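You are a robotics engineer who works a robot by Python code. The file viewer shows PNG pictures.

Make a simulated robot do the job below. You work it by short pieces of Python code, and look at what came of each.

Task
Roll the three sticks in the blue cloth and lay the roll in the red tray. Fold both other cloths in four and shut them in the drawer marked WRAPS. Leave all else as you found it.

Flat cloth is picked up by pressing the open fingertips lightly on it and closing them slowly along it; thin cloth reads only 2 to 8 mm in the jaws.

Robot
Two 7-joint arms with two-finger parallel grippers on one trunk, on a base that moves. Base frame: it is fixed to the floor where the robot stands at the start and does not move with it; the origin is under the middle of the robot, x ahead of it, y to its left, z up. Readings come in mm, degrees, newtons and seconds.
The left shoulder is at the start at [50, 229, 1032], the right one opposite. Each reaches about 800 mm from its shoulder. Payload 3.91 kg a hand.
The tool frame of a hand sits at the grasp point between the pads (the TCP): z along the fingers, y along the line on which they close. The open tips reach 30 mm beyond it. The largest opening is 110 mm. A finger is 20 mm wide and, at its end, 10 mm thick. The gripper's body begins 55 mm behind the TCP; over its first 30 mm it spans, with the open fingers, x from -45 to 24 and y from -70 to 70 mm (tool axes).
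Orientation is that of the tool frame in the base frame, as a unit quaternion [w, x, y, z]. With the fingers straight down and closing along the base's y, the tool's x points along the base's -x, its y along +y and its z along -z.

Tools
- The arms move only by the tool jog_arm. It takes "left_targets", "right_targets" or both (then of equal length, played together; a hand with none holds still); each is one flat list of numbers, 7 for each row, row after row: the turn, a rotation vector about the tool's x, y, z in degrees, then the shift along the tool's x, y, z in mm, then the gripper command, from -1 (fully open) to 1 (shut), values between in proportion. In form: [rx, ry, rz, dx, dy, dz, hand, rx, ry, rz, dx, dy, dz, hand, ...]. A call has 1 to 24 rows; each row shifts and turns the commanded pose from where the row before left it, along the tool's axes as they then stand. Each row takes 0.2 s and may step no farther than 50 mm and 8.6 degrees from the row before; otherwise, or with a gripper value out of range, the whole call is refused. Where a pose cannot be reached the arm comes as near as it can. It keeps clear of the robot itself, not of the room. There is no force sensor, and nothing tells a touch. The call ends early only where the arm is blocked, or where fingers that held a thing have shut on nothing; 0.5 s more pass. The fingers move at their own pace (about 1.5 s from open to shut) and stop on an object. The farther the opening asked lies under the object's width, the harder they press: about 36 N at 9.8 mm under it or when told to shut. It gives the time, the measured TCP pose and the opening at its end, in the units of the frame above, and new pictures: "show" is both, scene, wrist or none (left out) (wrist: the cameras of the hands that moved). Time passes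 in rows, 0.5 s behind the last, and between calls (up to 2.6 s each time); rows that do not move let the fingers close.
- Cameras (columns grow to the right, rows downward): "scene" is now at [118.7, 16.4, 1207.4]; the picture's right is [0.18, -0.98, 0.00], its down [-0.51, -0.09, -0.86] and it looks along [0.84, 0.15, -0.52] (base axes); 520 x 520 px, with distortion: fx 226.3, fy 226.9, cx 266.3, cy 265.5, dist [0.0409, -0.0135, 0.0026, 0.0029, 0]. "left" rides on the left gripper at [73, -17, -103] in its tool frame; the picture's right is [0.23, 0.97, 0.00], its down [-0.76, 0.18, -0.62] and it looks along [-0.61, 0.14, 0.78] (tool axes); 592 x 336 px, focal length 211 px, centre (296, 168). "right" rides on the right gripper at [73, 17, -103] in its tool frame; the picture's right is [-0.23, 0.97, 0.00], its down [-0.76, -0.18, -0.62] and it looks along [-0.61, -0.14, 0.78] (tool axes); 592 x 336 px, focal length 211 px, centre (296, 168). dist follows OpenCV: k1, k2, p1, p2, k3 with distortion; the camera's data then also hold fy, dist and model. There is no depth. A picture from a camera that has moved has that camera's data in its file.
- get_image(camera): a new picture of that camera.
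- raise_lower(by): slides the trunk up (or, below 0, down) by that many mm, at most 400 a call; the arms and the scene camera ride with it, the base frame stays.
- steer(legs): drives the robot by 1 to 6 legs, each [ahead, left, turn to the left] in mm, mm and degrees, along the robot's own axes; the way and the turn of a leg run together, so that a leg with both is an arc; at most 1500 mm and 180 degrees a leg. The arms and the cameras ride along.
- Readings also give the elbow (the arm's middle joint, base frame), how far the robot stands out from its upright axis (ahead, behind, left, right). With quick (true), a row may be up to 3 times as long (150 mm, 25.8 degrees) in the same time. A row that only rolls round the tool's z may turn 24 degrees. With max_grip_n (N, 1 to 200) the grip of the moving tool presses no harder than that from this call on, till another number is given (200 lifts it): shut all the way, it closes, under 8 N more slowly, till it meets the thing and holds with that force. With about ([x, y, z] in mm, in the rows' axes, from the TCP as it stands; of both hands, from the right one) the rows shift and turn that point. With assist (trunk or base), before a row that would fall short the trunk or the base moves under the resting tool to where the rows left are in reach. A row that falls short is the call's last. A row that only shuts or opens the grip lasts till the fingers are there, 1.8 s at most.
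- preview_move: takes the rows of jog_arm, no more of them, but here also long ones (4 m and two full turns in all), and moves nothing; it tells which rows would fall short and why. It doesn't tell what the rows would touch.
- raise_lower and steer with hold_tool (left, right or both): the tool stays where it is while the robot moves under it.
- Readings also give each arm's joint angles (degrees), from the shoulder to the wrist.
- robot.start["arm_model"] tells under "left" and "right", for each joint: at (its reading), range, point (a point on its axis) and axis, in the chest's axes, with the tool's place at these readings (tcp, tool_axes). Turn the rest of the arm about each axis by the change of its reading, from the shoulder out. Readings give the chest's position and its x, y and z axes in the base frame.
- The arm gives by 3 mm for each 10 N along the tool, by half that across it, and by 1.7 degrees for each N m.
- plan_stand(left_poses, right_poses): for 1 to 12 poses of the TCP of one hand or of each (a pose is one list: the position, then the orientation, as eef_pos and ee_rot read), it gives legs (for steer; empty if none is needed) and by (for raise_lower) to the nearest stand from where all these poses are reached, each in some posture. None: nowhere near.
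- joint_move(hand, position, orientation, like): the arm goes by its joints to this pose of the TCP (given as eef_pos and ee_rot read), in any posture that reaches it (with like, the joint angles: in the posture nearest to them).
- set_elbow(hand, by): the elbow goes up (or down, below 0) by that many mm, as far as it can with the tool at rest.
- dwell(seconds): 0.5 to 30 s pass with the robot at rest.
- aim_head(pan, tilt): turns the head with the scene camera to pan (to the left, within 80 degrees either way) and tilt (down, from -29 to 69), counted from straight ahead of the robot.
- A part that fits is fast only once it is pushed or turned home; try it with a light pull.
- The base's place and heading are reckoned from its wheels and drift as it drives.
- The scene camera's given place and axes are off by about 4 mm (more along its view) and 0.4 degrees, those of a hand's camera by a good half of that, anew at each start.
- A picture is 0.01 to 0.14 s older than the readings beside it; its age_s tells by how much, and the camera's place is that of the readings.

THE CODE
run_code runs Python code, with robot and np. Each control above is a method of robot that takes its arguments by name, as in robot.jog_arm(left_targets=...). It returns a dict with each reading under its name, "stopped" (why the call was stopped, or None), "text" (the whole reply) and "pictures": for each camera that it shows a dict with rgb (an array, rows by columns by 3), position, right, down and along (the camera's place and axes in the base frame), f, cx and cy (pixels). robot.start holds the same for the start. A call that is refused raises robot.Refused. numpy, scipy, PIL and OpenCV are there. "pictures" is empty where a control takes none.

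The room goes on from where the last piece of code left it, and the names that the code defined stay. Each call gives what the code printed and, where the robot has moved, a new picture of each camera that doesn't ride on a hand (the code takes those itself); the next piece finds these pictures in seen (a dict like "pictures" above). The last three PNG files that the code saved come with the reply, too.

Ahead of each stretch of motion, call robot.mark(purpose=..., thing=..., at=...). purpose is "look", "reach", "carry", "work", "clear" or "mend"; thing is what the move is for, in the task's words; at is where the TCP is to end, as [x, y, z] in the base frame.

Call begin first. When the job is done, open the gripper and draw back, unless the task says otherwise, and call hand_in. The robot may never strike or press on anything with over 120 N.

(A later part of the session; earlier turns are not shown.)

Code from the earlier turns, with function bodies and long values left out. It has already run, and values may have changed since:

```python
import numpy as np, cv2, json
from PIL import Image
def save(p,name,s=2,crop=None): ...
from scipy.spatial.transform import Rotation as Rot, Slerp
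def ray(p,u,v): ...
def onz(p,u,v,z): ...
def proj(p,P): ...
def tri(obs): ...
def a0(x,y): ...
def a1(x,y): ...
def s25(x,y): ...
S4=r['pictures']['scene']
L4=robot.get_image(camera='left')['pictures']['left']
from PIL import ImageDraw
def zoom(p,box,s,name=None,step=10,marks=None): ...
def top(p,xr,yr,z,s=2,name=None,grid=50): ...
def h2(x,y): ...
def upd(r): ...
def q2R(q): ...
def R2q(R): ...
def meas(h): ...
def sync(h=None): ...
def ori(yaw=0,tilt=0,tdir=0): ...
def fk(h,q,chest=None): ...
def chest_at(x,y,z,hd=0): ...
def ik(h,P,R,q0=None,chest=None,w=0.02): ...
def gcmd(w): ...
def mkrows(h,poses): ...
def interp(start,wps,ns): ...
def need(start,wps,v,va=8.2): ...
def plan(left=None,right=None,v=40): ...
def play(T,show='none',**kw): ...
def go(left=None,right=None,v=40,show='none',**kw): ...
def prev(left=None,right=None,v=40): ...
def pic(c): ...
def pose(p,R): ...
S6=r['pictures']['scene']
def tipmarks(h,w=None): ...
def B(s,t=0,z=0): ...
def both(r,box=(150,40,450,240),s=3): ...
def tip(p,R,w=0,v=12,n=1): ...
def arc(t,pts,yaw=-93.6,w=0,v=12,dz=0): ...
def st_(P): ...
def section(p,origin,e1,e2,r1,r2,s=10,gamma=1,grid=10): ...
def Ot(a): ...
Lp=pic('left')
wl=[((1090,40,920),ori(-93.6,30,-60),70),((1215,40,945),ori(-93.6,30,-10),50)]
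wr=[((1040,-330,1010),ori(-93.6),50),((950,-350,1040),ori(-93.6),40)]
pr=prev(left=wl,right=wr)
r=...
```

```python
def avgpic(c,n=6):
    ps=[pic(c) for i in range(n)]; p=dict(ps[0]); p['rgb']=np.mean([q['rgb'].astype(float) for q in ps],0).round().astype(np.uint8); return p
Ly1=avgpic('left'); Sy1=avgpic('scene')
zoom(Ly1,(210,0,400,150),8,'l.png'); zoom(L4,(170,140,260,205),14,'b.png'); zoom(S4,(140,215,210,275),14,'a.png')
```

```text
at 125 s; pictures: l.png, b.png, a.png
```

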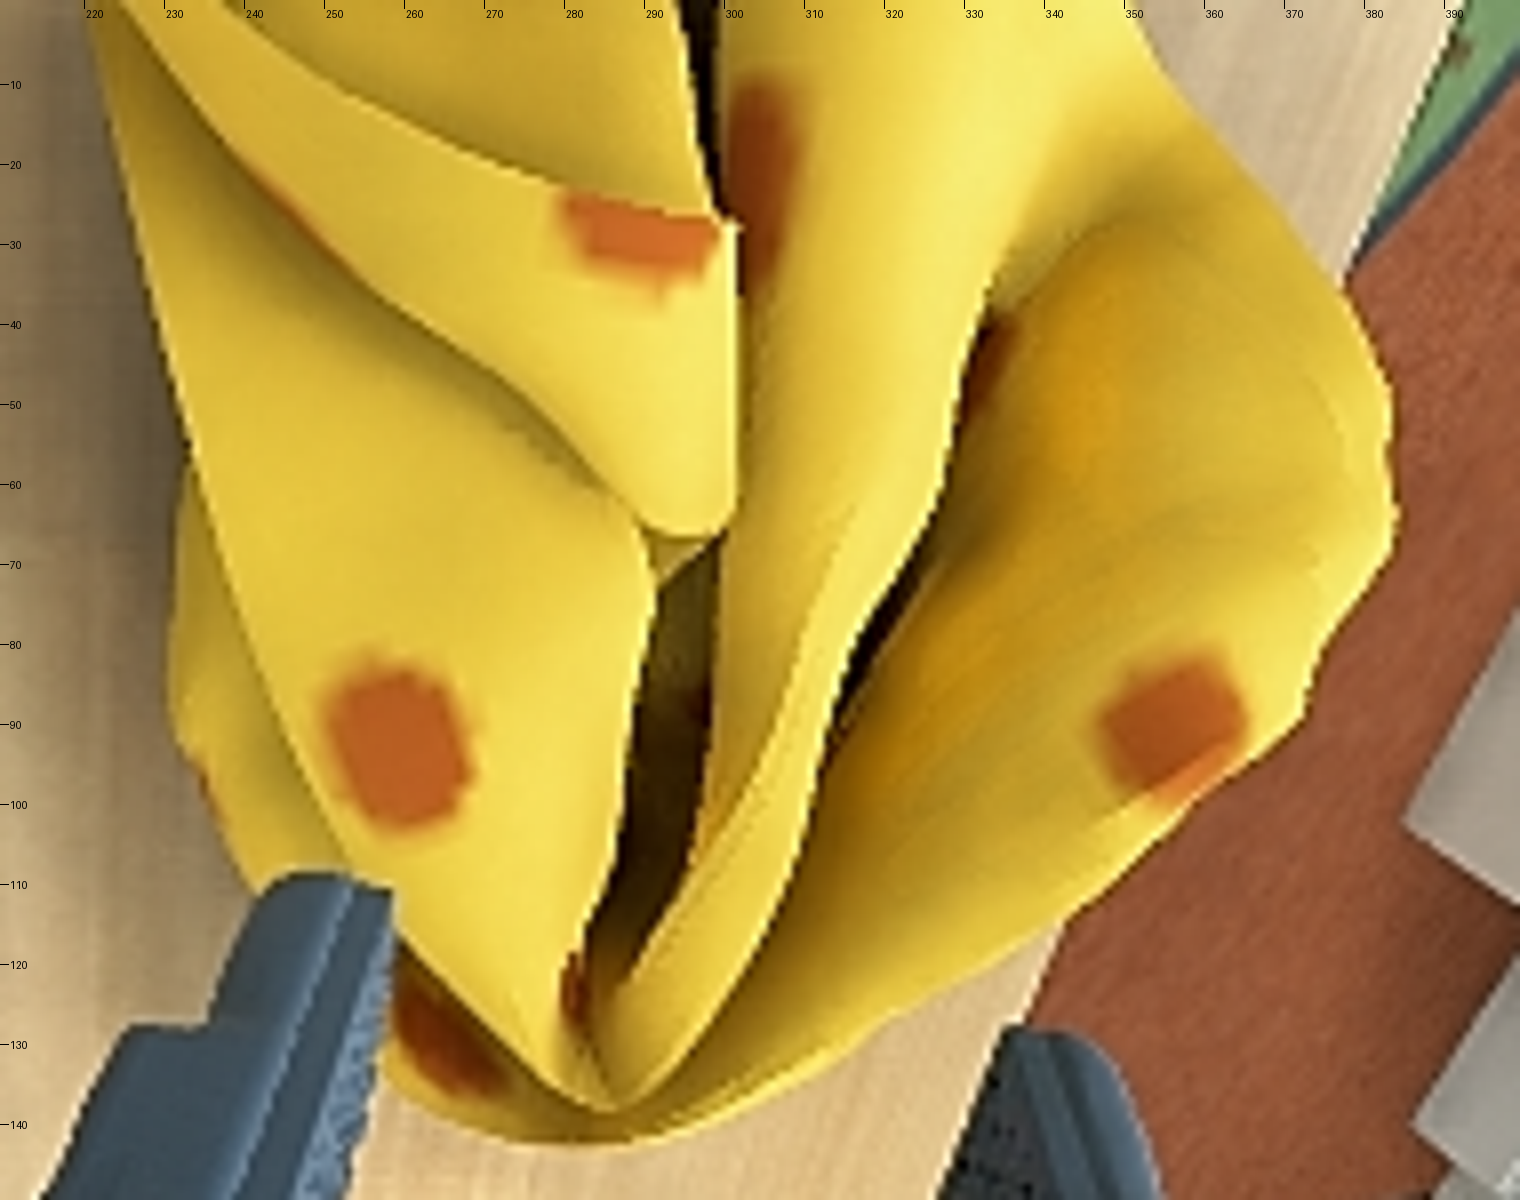

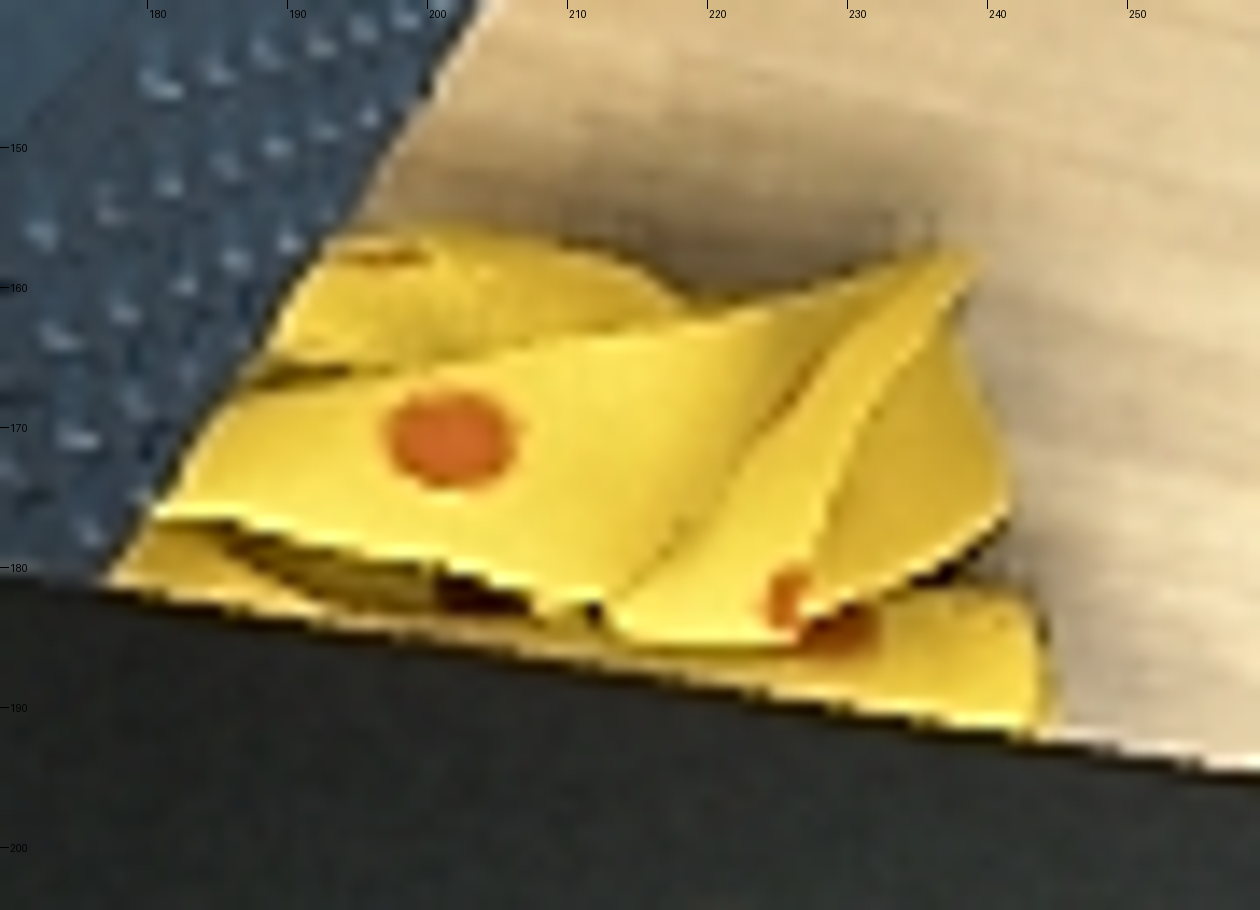

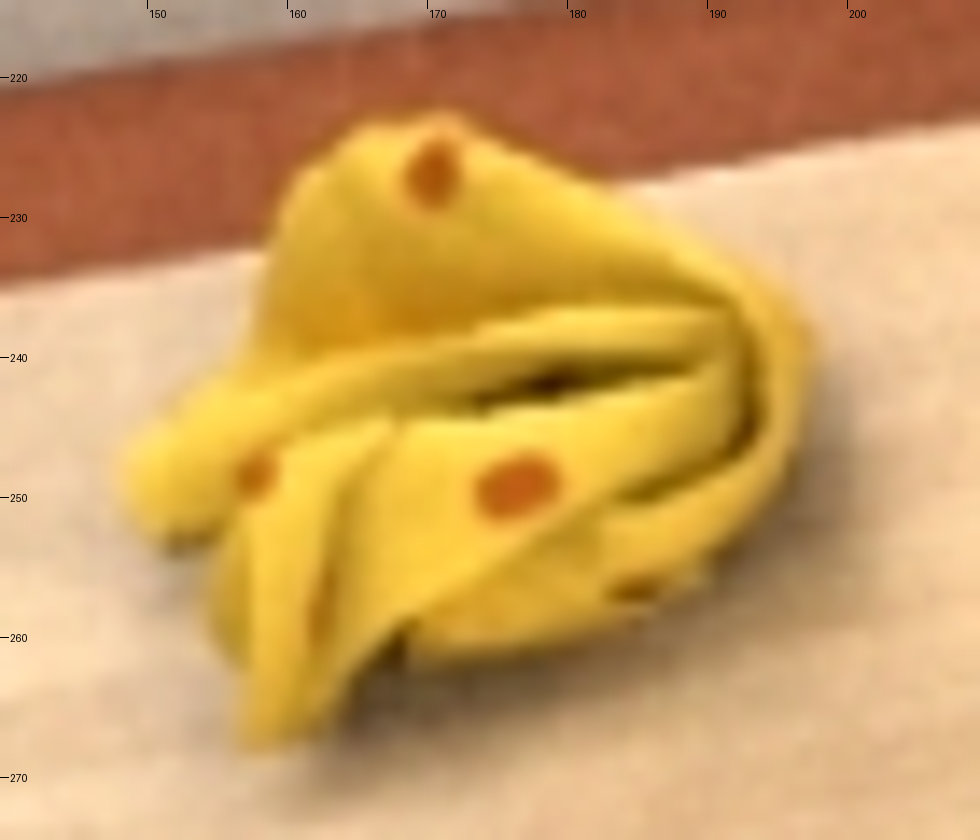

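```python
print('dot',tri([(Ly1,259,92.5),(L4,201.5,170.7),(S6,143.6,262.8),(S4,176.4,249.3)]))
print('flap pt',tri([(Ly1,301.5,27.5),(L4,226.5,184.8)]))
print('flap pt2',tri([(Ly1,297,66),(L4,214,185),(S6,134.5,257)]))
print('half dot',tri([(Ly1,289,29),(L4,226,182.5),(S6,123.5,262)]))
print('far dot',tri([(Ly1,356,90),(S6,139.5,238),(S4,170.3,227)]))
print('apex',tri([(L4,239,157.5),(S6,123,282.5),(S4,158.5,267.5)]))
print('U',tri([(Ly1,285,138),(S6,162.5,253),(S4,192.5,241)]))
```

```text
dot (array([1228.6,   30.6,  847.8]), [array([0.2, 1.9]), array([ 1.1, -0.1]), array([-0.2, -0. ]), array([0.3, 0. ])])
flap pt (array([1261.7,   84.6,  847. ]), [array([-0.3,  1.9]), array([0.6, 0.1])])
flap pt2 (array([1263.4,   56. ,  849.7]), [array([0.9, 0.8]), array([ 0.3, -0.8]), array([-0.2, -0.3])])
half dot (array([1247.1,   84.4,  853.3]), [array([0.1, 1.5]), array([ 0.5, -0.3]), array([-0.1, -0.2])])
far dot (array([1334.2,   37.1,  862.4]), [array([-0.1, -0.3]), array([-0.2,  0. ]), array([ 0.2, -0.1])])
apex (array([1204.1,  100.9,  811.2]), [array([-0.3,  0.4]), array([0.2, 0. ]), array([-0.3,  0.3])])
U (array([1261.8,  -24.4,  843.1]), [array([-3.9, -3. ]), array([-0.2, -0.8]), array([ 0.3, -1. ])])
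at 125 s; pictures: none, as the robot has not moved
```

```python
Oy=ori(-25,26,-10)
robot.mark(purpose="reach",thing="edge of the yellow cloth",at=[1235,76,862])
wl=[tip((1225,78,885),Oy,46,25)]
pr=prev(left=wl)
if 'every row' in pr['text']:
    r=go(left=wl,show='both'); Ly2=r['pictures']['left']
    zoom(Ly2,(100,0,500,230),3.6,'l.png',step=20,marks=[(1261.7,84.6,847),(1263.4,56,849.7),(1247,74,836)])
```

```text
9 rows; every row is in reach
left at [1211.5   79.9  910.8] err [-0.5 -0.4 -1.2] rot err 0.5 w 47.4 q [79, 30, -96, 62, 75, -53, 13] elbow [875.2, 235.1, 1155.8]
at 128 s; pictures: scene, l.png
```

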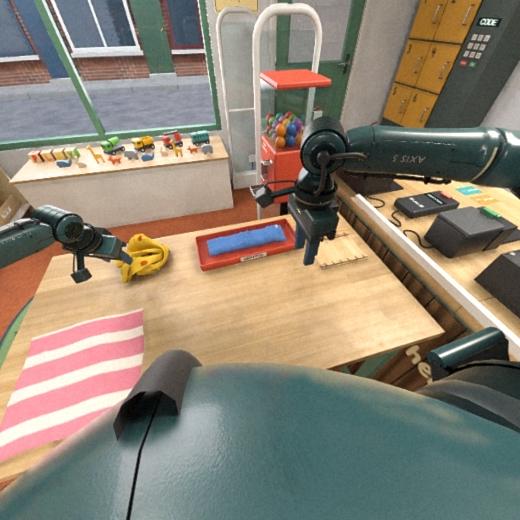

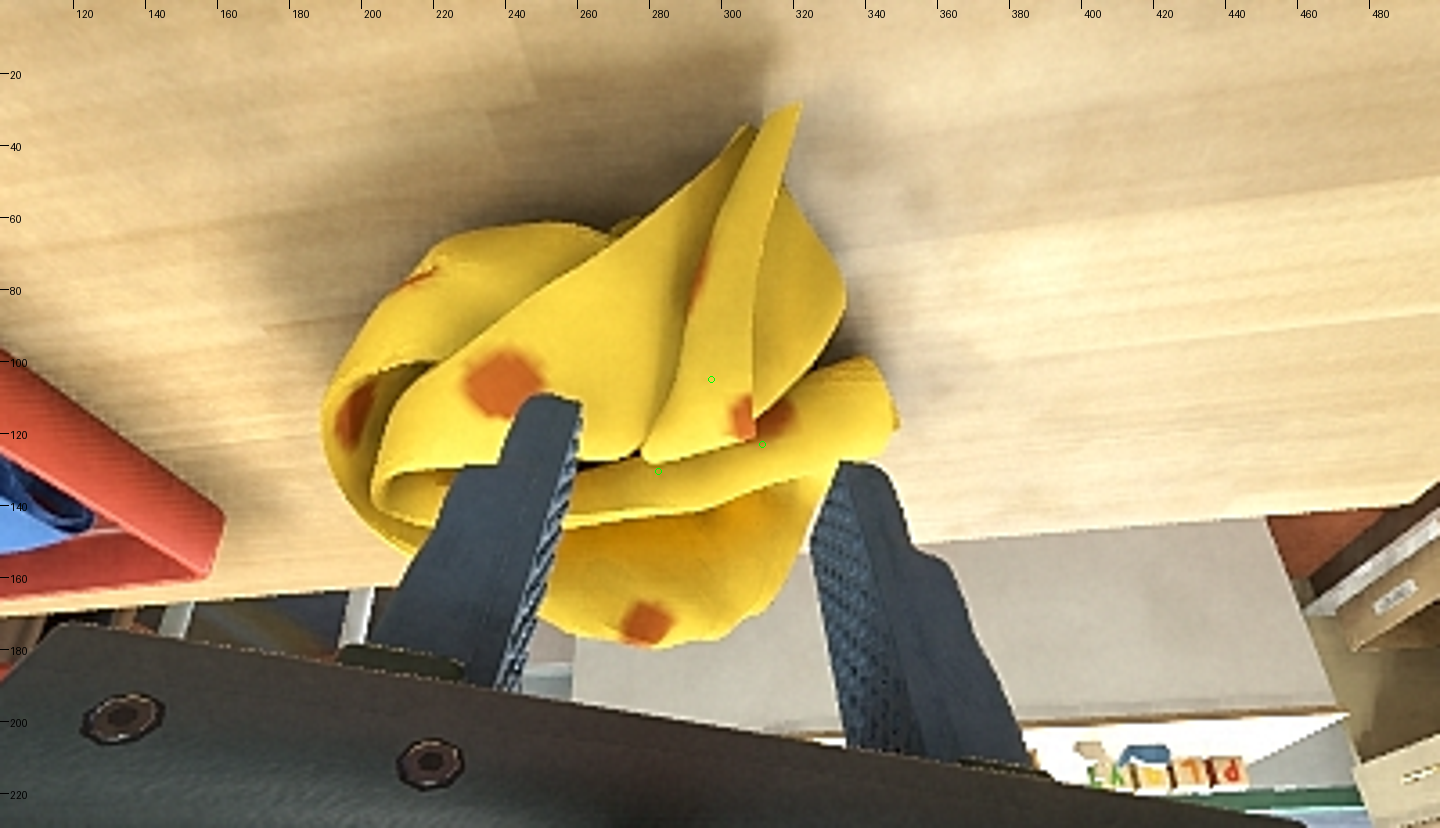

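```python
Ly2=avgpic('left'); zoom(Ly2,(255,15,360,140),9,'l.png',step=10); zoom(Ly2,(95,110,175,170),12,'r.png')
```

```text
at 128 s; pictures: l.png, r.png
```

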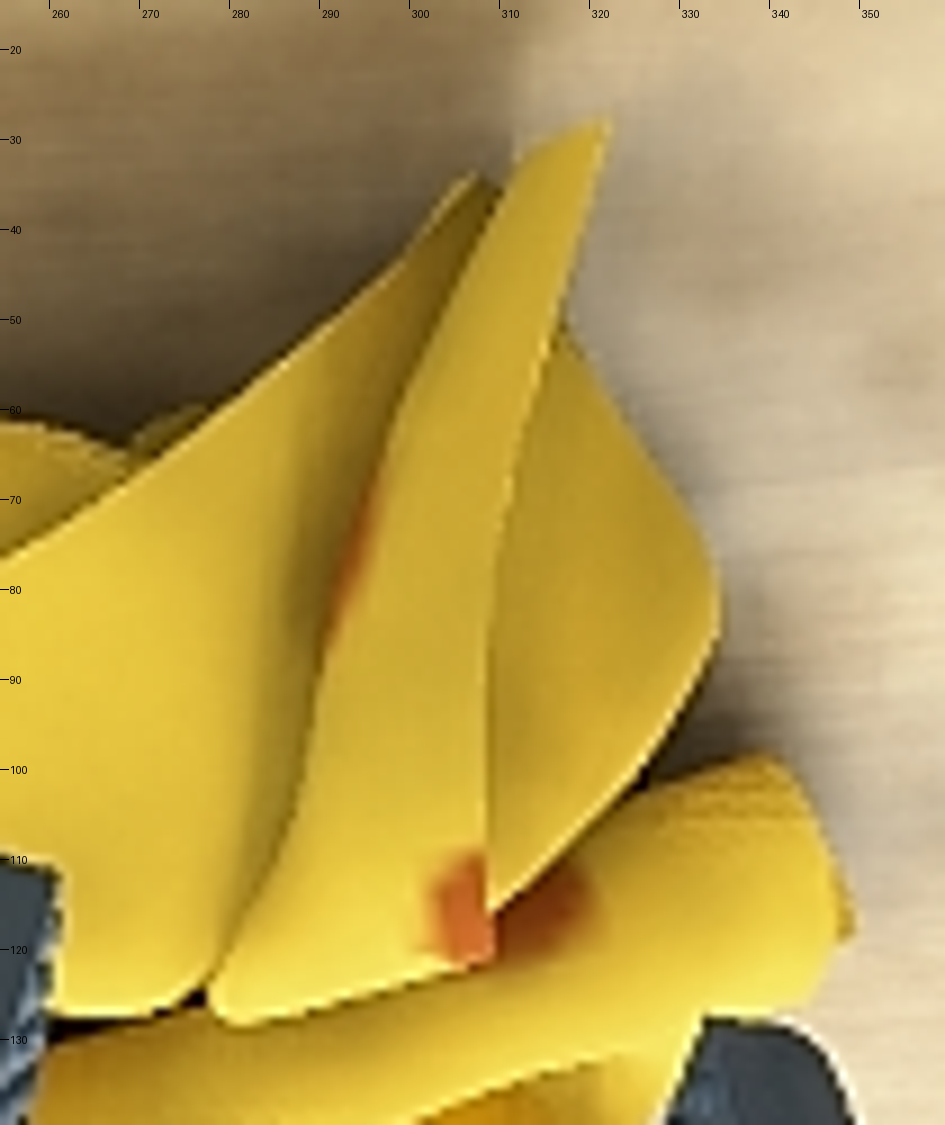

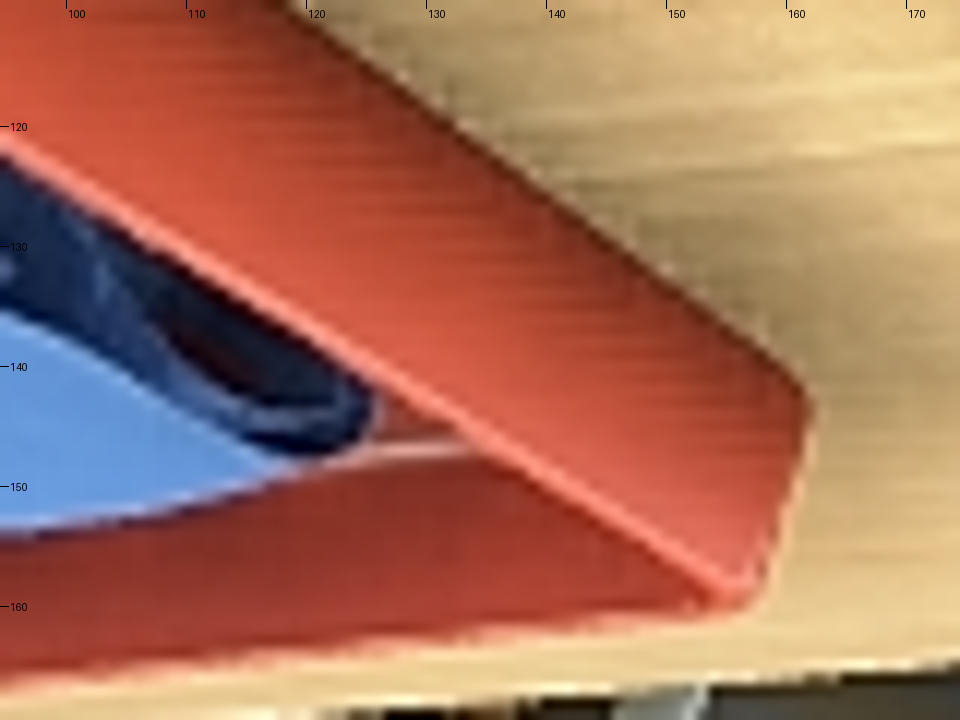

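```python
print(tri([(Ly2,308.5,121),(Ly1,301.5,27.5)]),tri([(Ly2,279,127.5),(Ly1,297,66)]),tri([(Ly2,322,28),(L4,239,157.5)]))
Oy=ori(-12,26,-10)
r=go(left=[tip((1242,73,860),Oy,42,12),tip((1252,72,838),Oy,42,8)],show='wrist'); zoom(r['pictures']['left'],(150,20,450,220),3.5,'l0.png',step=20)
r=go(left=[(None,None,0,10,7),(None,None,0,10,2)],show='wrist',max_grip_n=200); zoom(r['pictures']['left'],(150,20,450,220),3.5,'l.png',step=20)
```

```text
(array([1266.2,   83. ,  840.2]), [array([ 1.6, -0.6]), array([-0. ,  2.2])]) (array([1267.2,   52.6,  842.4]), [array([ 1.2, -0.5]), array([-0. ,  1.5])]) (array([1190.7,  103.5,  825.8]), [array([0.9, 0.9]), array([-0.2, -0.3])])
left at [1237.9   73.9  863.6] err [-1.1 -0.4 -1.4] rot err 0.3 w 43.4 q [73, 21, -92, 44, 77, -48, 16] elbow [886.9, 188.0, 1122.9]
left at [1238.    73.8  863.7] err [-1.  -0.5 -1.3] rot err 0.3 w 2.2 q [73, 21, -92, 44, 77, -48, 16] elbow [886.9, 188.0, 1122.9]
at 138 s; pictures: scene, l0.png, l.png
```

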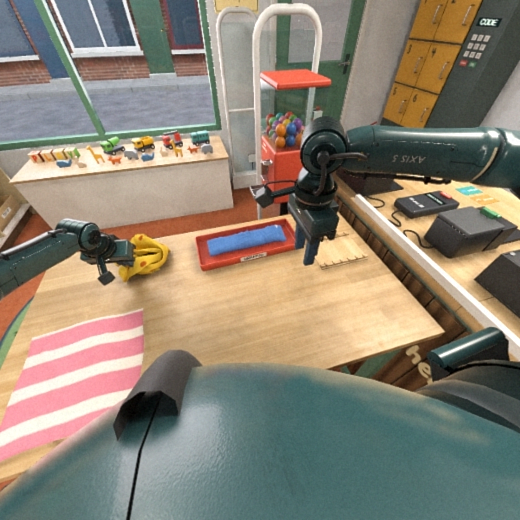

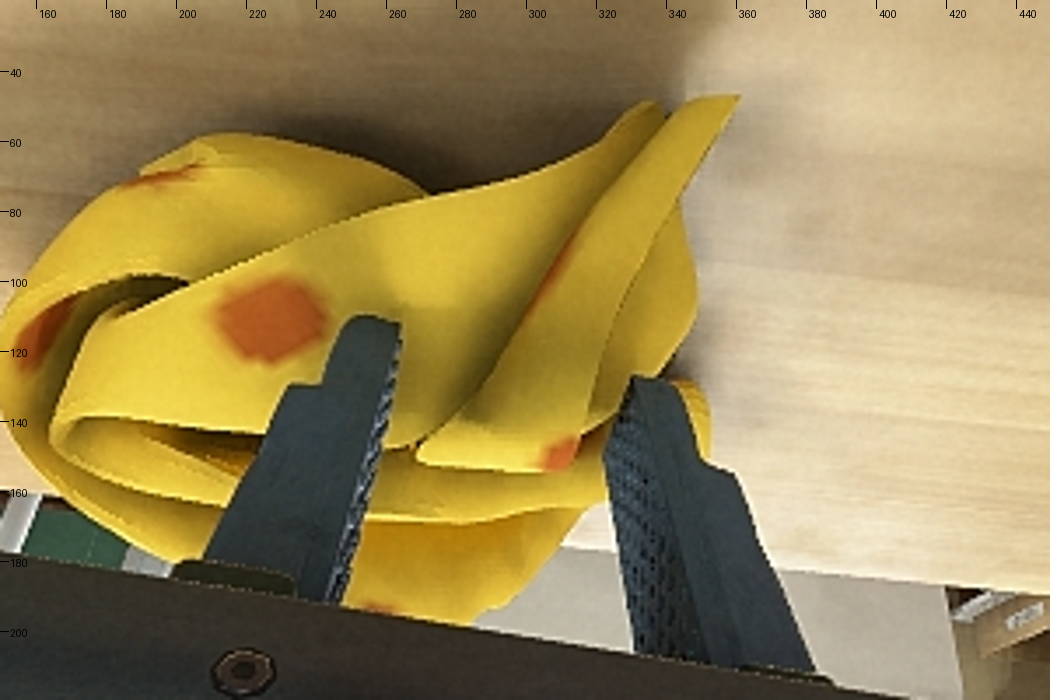

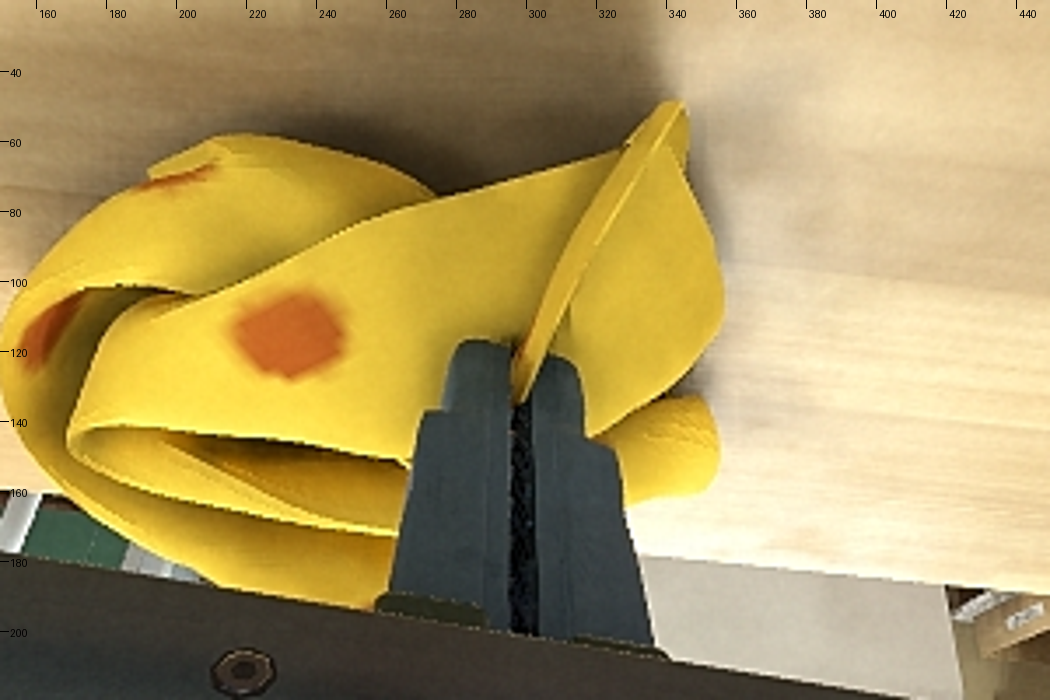

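```python
robot.mark(purpose="work",thing="yellow cloth: lift by the corner to hang it out",at=[1010,-40,1250])
wl=[((1215,70,940),Oy,0,20),((1140,45,1110),ori(-25,32,-25),0,35),((1010,-40,1255),ori(-45,45,-45),0,35)]
pr=prev(left=wl)
if 'every row' in pr['text']:
    r=go(left=wl); upd(robot.dwell(seconds=1))
    Sy=avgpic('scene',3); Ly=pic('left'); Ry=pic('right')
    zoom(Sy,(60,90,300,370),4,'a.png',step=20); zoom(Ly,(0,0,592,336),2,'l.png',step=50)
```

```text
17 rows; every row is in reach
left at [1008.7  -40.9 1254.1] err [-1.3 -0.9 -0.9] rot err 0.2 w 2.2 q [107, 48, -75, 115, 93, -69, 27] elbow [811.2, 315.0, 1279.9]
at 143 s; pictures: scene, a.png, l.png
```

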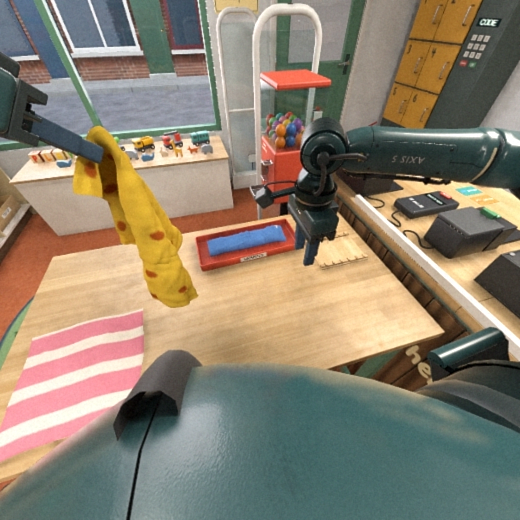

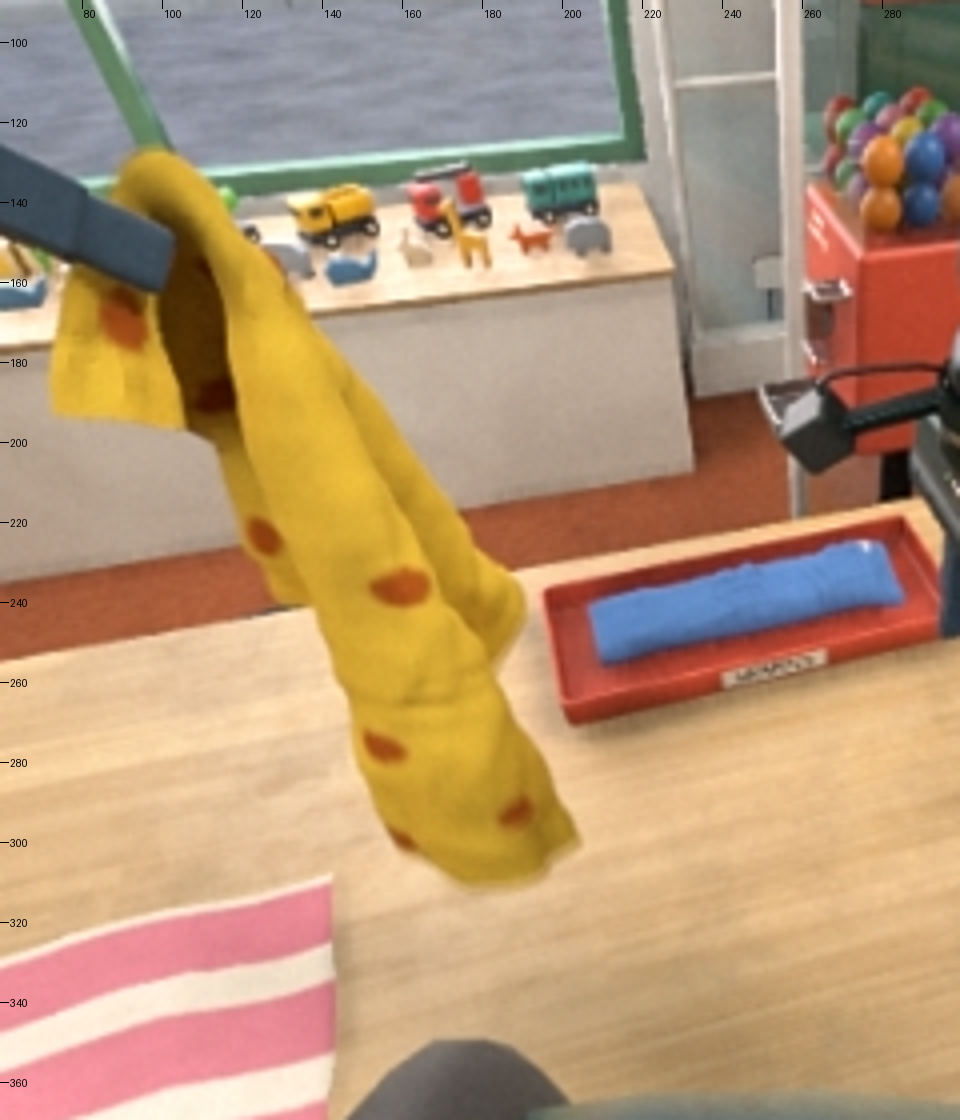

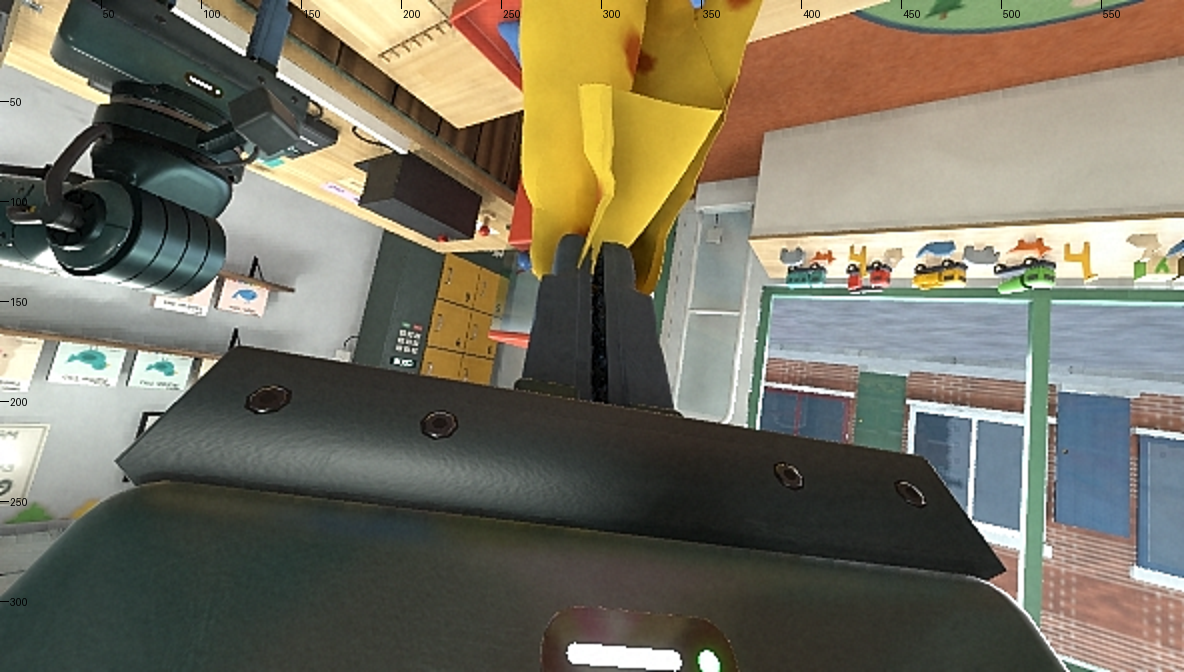

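```python
def face(az,tilt,roll=0):
    """tips toward azimuth az, leaned tilt from straight down; roll 0: camera on the upper side"""
    return ori(az+180,tilt,az)*Rot.from_euler('z',roll,degrees=True)
for P,az,t in [((985,-270,1150),80,85),((960,-260,1150),70,85),((1020,-270,1150),90,80)]:
    q,e,el=ik('right',np.array(P,float),face(az,t)); print(P,az,t,q,e,el)
wr=[((1000,-275,1140),face(84,80),60,30)]
pr=prev(right=wr)
```

```text
(985, -270, 1150) 80 85 [ 46.8  65.1 -46.4 114.2 -33.1  41.4 -69.4] 0.027864319007378336 [ 716.  -636.9 1121.3]
(960, -260, 1150) 70 85 [ 43.4  72.2 -47.2 127.5 -39.3  23.2 -62.2] 0.0441445196414049 [ 686.4 -652.4 1139.9]
(1020, -270, 1150) 90 80 [ 57.8  55.5 -51.3  98.3 -36.4  59.5 -68.1] 0.01685103843643472 [ 768.1 -608.5 1119.8]
10 rows; every row is in reach
at 145 s; pictures: scene
```

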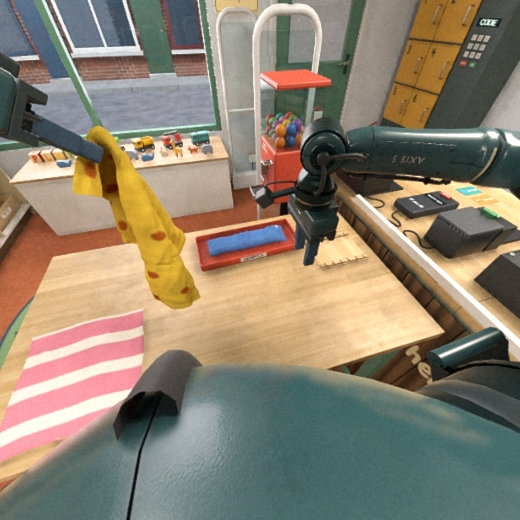

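```python
robot.mark(purpose="reach",thing="second corner of the yellow cloth",at=[1000,-275,1140])
r=go(right=wr)
Sy=avgpic('scene',3); Ry=avgpic('right',3); Ly=pic('left')
zoom(Sy,(60,110,240,330),5,'a.png',step=10); Image.fromarray(Ry['rgb']).rotate(180).resize((1480,840),Image.BICUBIC).save('r.png')
```

```text
right at [ 999.9 -274.7 1140.1] err [-0.1  0.3  0.1] rot err 0.1 w 59.5 q [65, 66, -66, 108, -27, 46, -75] elbow [737.1, -636.0, 1156.2]
at 148 s; pictures: scene, a.png, r.png
```

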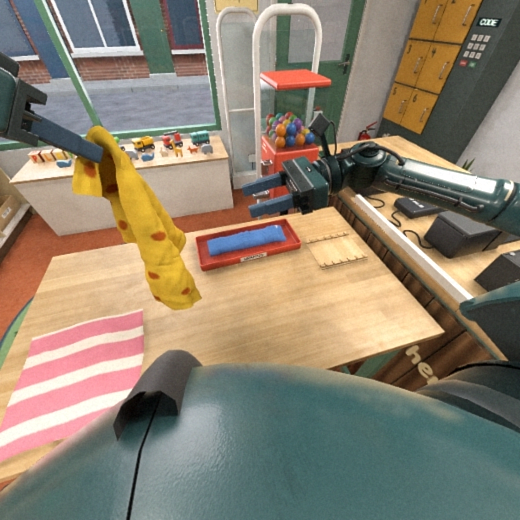

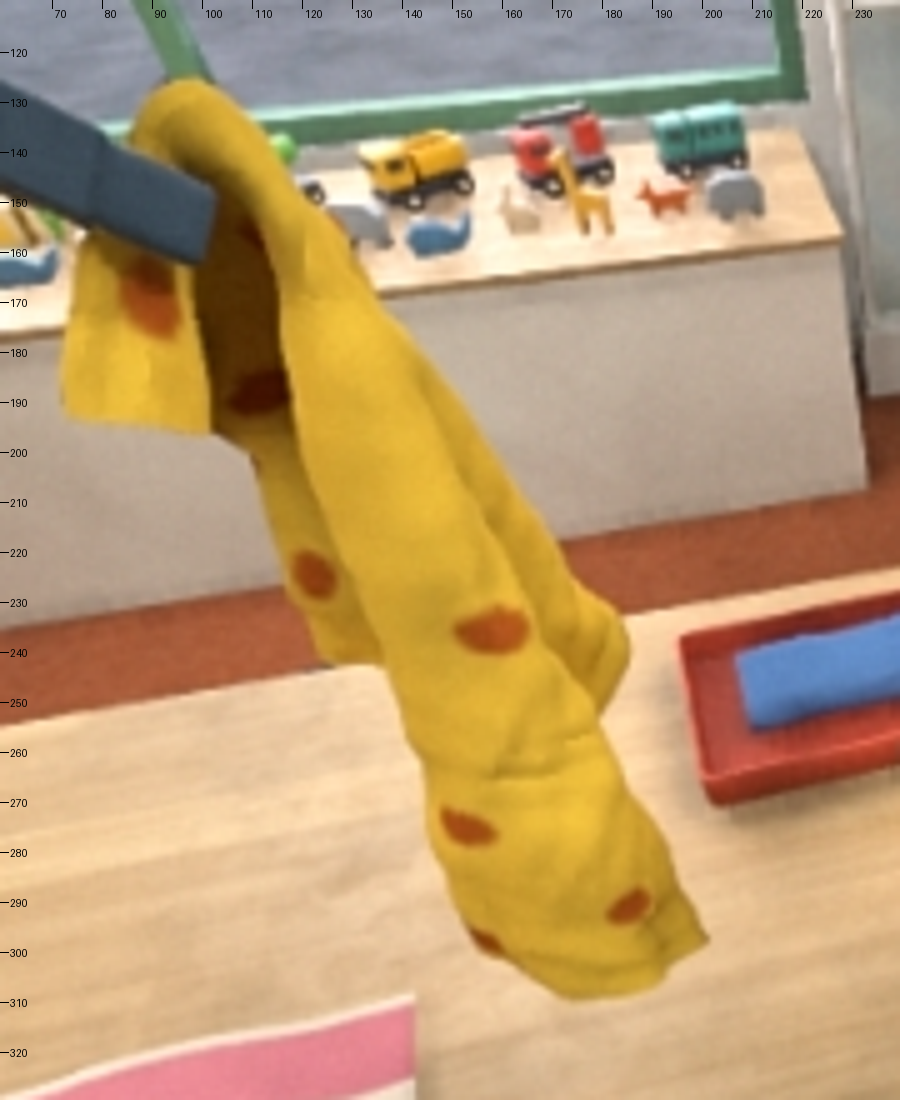

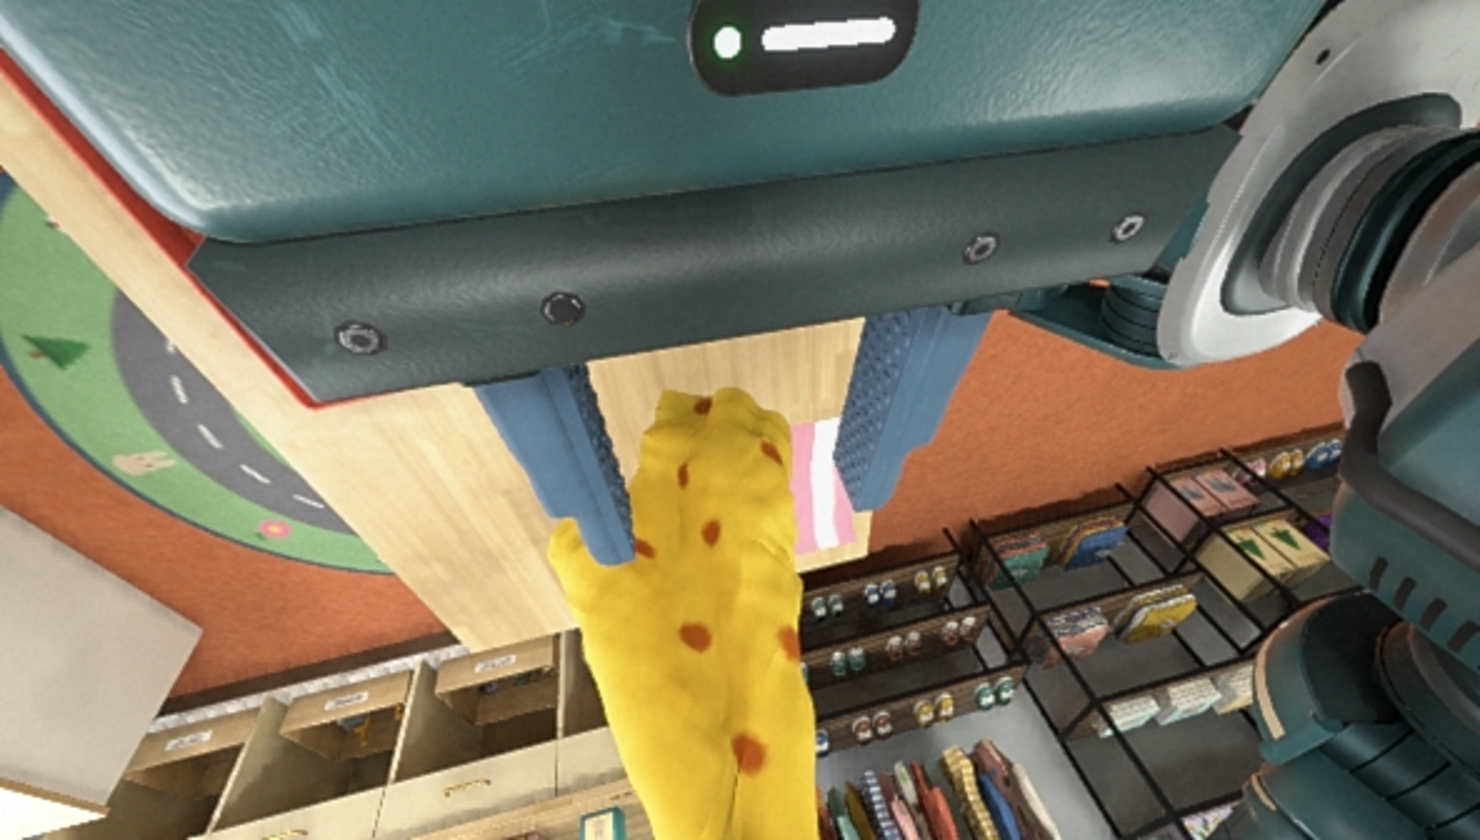

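```python
zoom(Ry,(250,0,390,200),6,'r.png',step=10); zoom(Ly,(240,0,400,160),6,'l.png',step=10)
def r180(x,y): return (591-(x/2.5-.3),335-(y/2.5-.3))
print(tri([(Ry,*r180(711,531)),(Sy,185,290.5)]),tri([(Ry,*r180(770,452)),(Sy,185,290.5)]))
print(tri([(Ry,*r180(789,643)),(Sy,157.5,235.5)]))
print(tri([(Ry,*r180(663,392)),(Sy,201,297.5)]))
```

```text
(array([997.9, -82.4, 991.6]), [array([-8.4, 17.2]), array([-10.7, -11.7])]) (array([966.6, -98.4, 983.2]), [array([ 0.1, -0.2]), array([0.1, 0.1])])
(array([ 992.4,  -89.6, 1109.7]), [array([ 0.1, -0.5]), array([0.2, 0.3])])
(array([1022.9, -109.3,  886.7]), [array([-2.3,  5.5]), array([-3.9, -2.8])])
at 148 s; pictures: r.png, l.png
```

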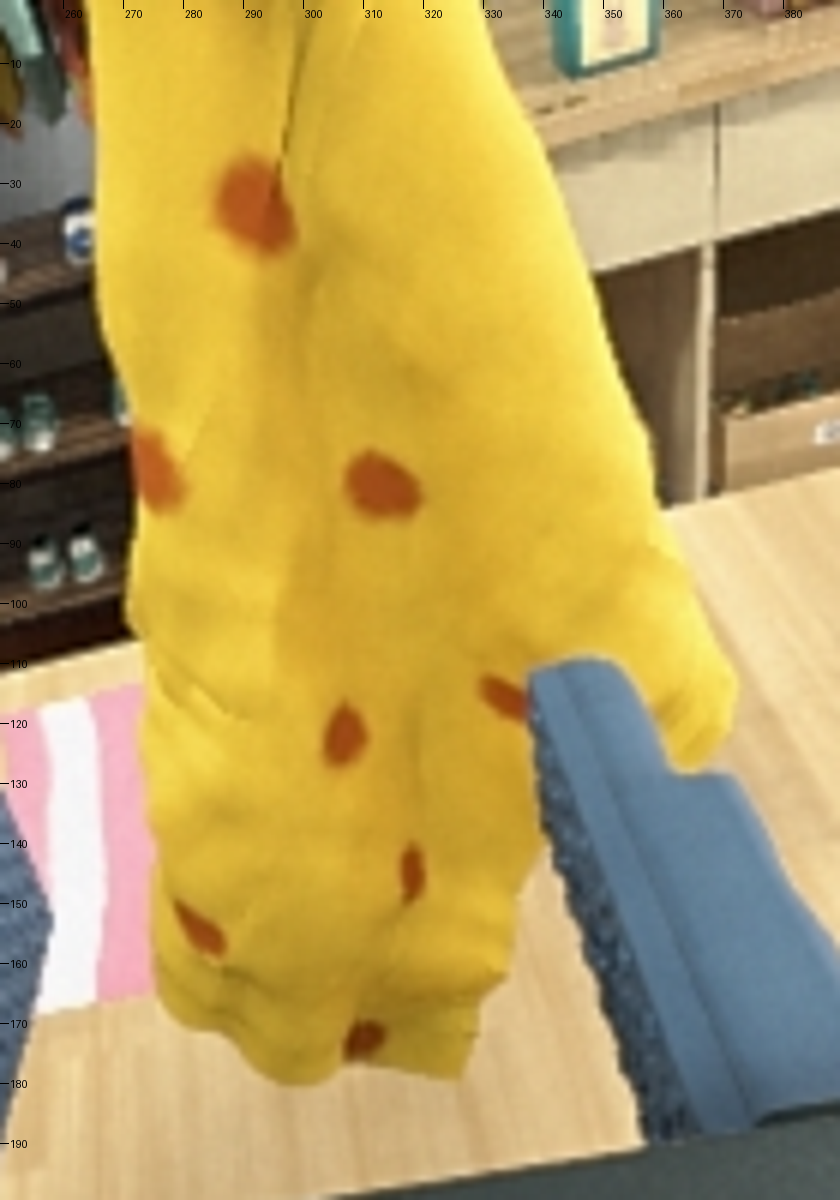

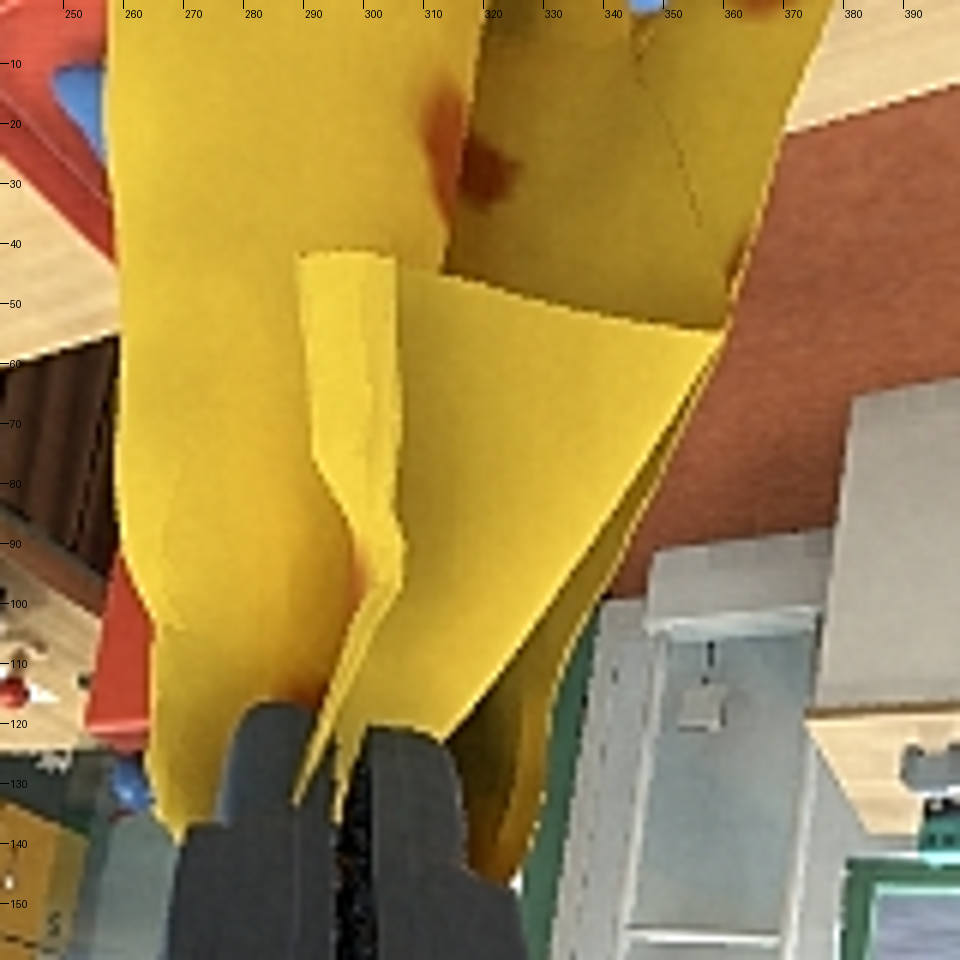

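```python
def epi(pa,uv,pb,box,s,name,zs=range(840,1260,20),axis=2):
    im=zoom(pb,box,s); d=ImageDraw.Draw(im); cols=[(0,0,255),(255,0,255),(0,160,0),(255,0,0),(0,200,200)]
    for k,(u,v) in enumerate(uv):
        o,dd=ray(pa,u,v)
        for z in zs:
            t=(z-o[axis])/dd[axis]
            if t<30: continue
            x,y=(proj(pb,o+dd*t)[0]+.5-box[:2])*s; d.ellipse([x-2,y-2,x+2,y+2],fill=cols[k%5]); d.text((x+3,y),str(z),fill=cols[k%5])
    im.save(name)
Sy=pic('scene'); Ry=pic('right')
epi(Ry,[(326,179),(298,180),(276,165),(364,128),(310,172)],Sy,(110,200,250,330),8,'a.png')
zoom(Ry,(260,100,390,200),9,'r.png',step=10)
```

```text
at 148 s; pictures: a.png, r.png
```

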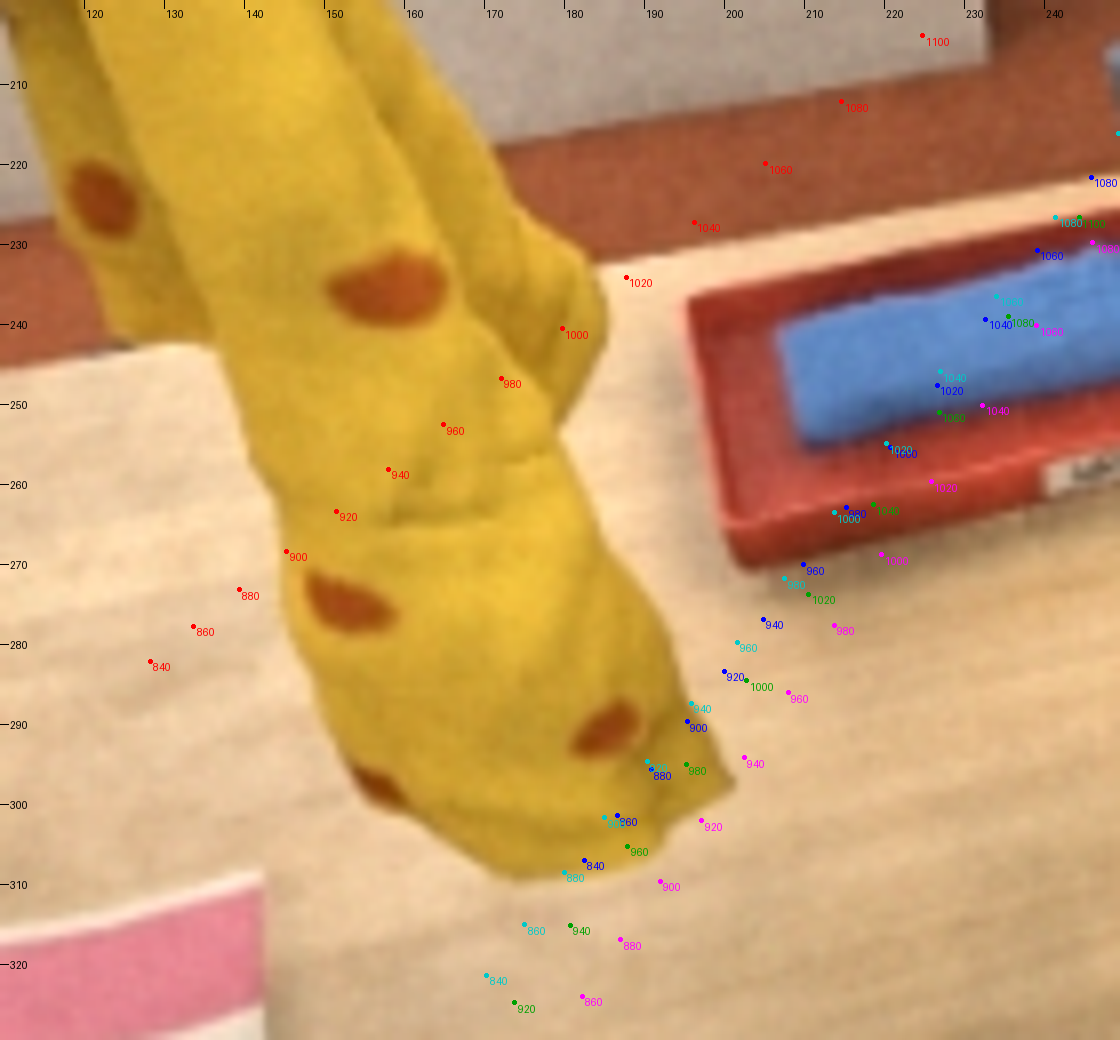

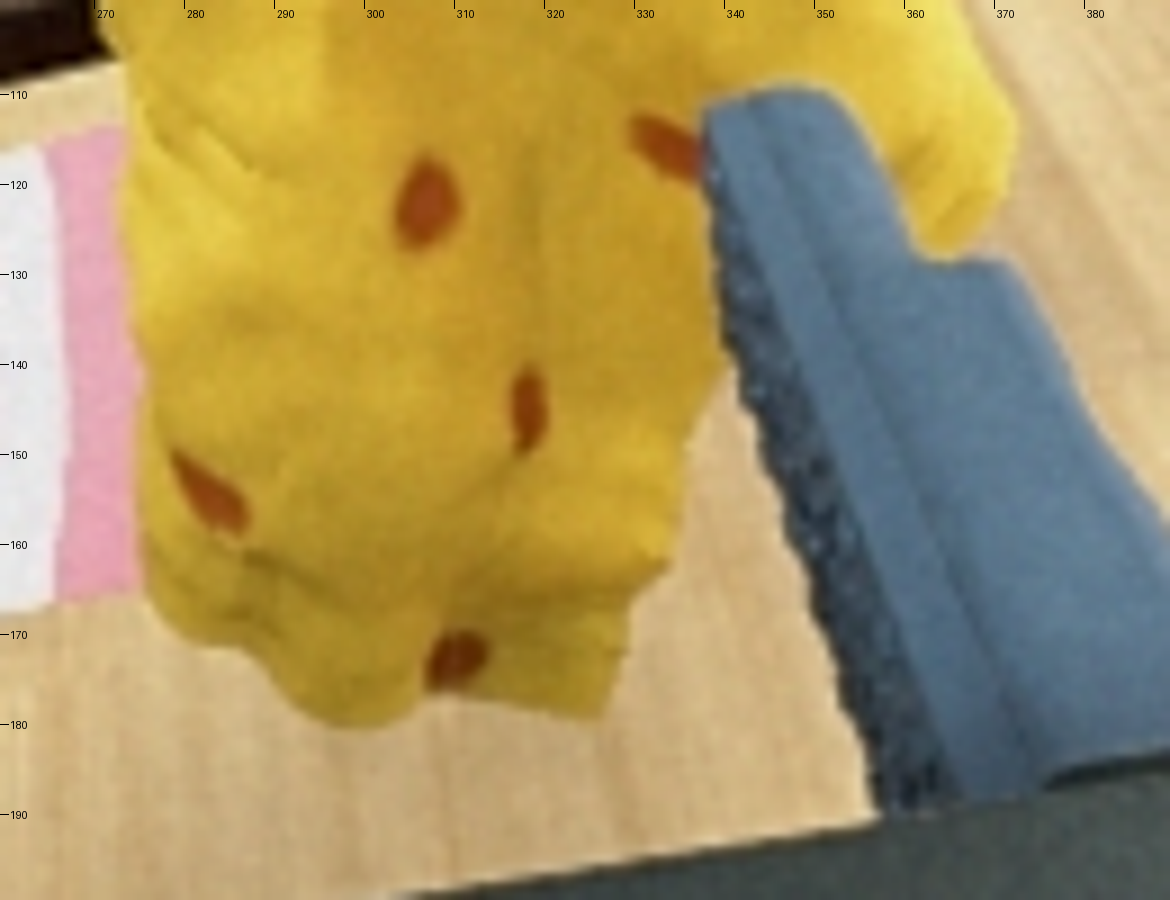

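```python
wl=[((1010,-40,1315),ori(-45,50,-45),0,15)]
wr=[((1010,-215,1000),face(88,84),70,30)]
pr=prev(left=wl,right=wr)
if 'every row' in pr['text']:
    r=go(left=wl,right=wr); upd(robot.dwell(seconds=1.5))
    Sy=pic('scene'); Ry=pic('right')
    zoom(Sy,(50,60,260,310),4.5,'a.png',step=10); zoom(Ry,(150,0,450,220),4.5,'r.png',step=10)
```

```text
6 rows; every row is in reach
left at [1009.5  -41.  1314.4] err [-0.5 -1.  -0.6] rot err 0.4 w 2.2 q [112, 47, -71, 110, 97, -70, 26] elbow [808.9, 311.1, 1297.9]
right at [1010.2 -215.2  999.6] err [ 0.2 -0.2 -0.4] rot err 0.2 w 71.0 q [49, 50, -68, 94, -26, 46, -97] elbow [770.1, -586.1, 1074.1]
at 151 s; pictures: scene, a.png, r.png
```

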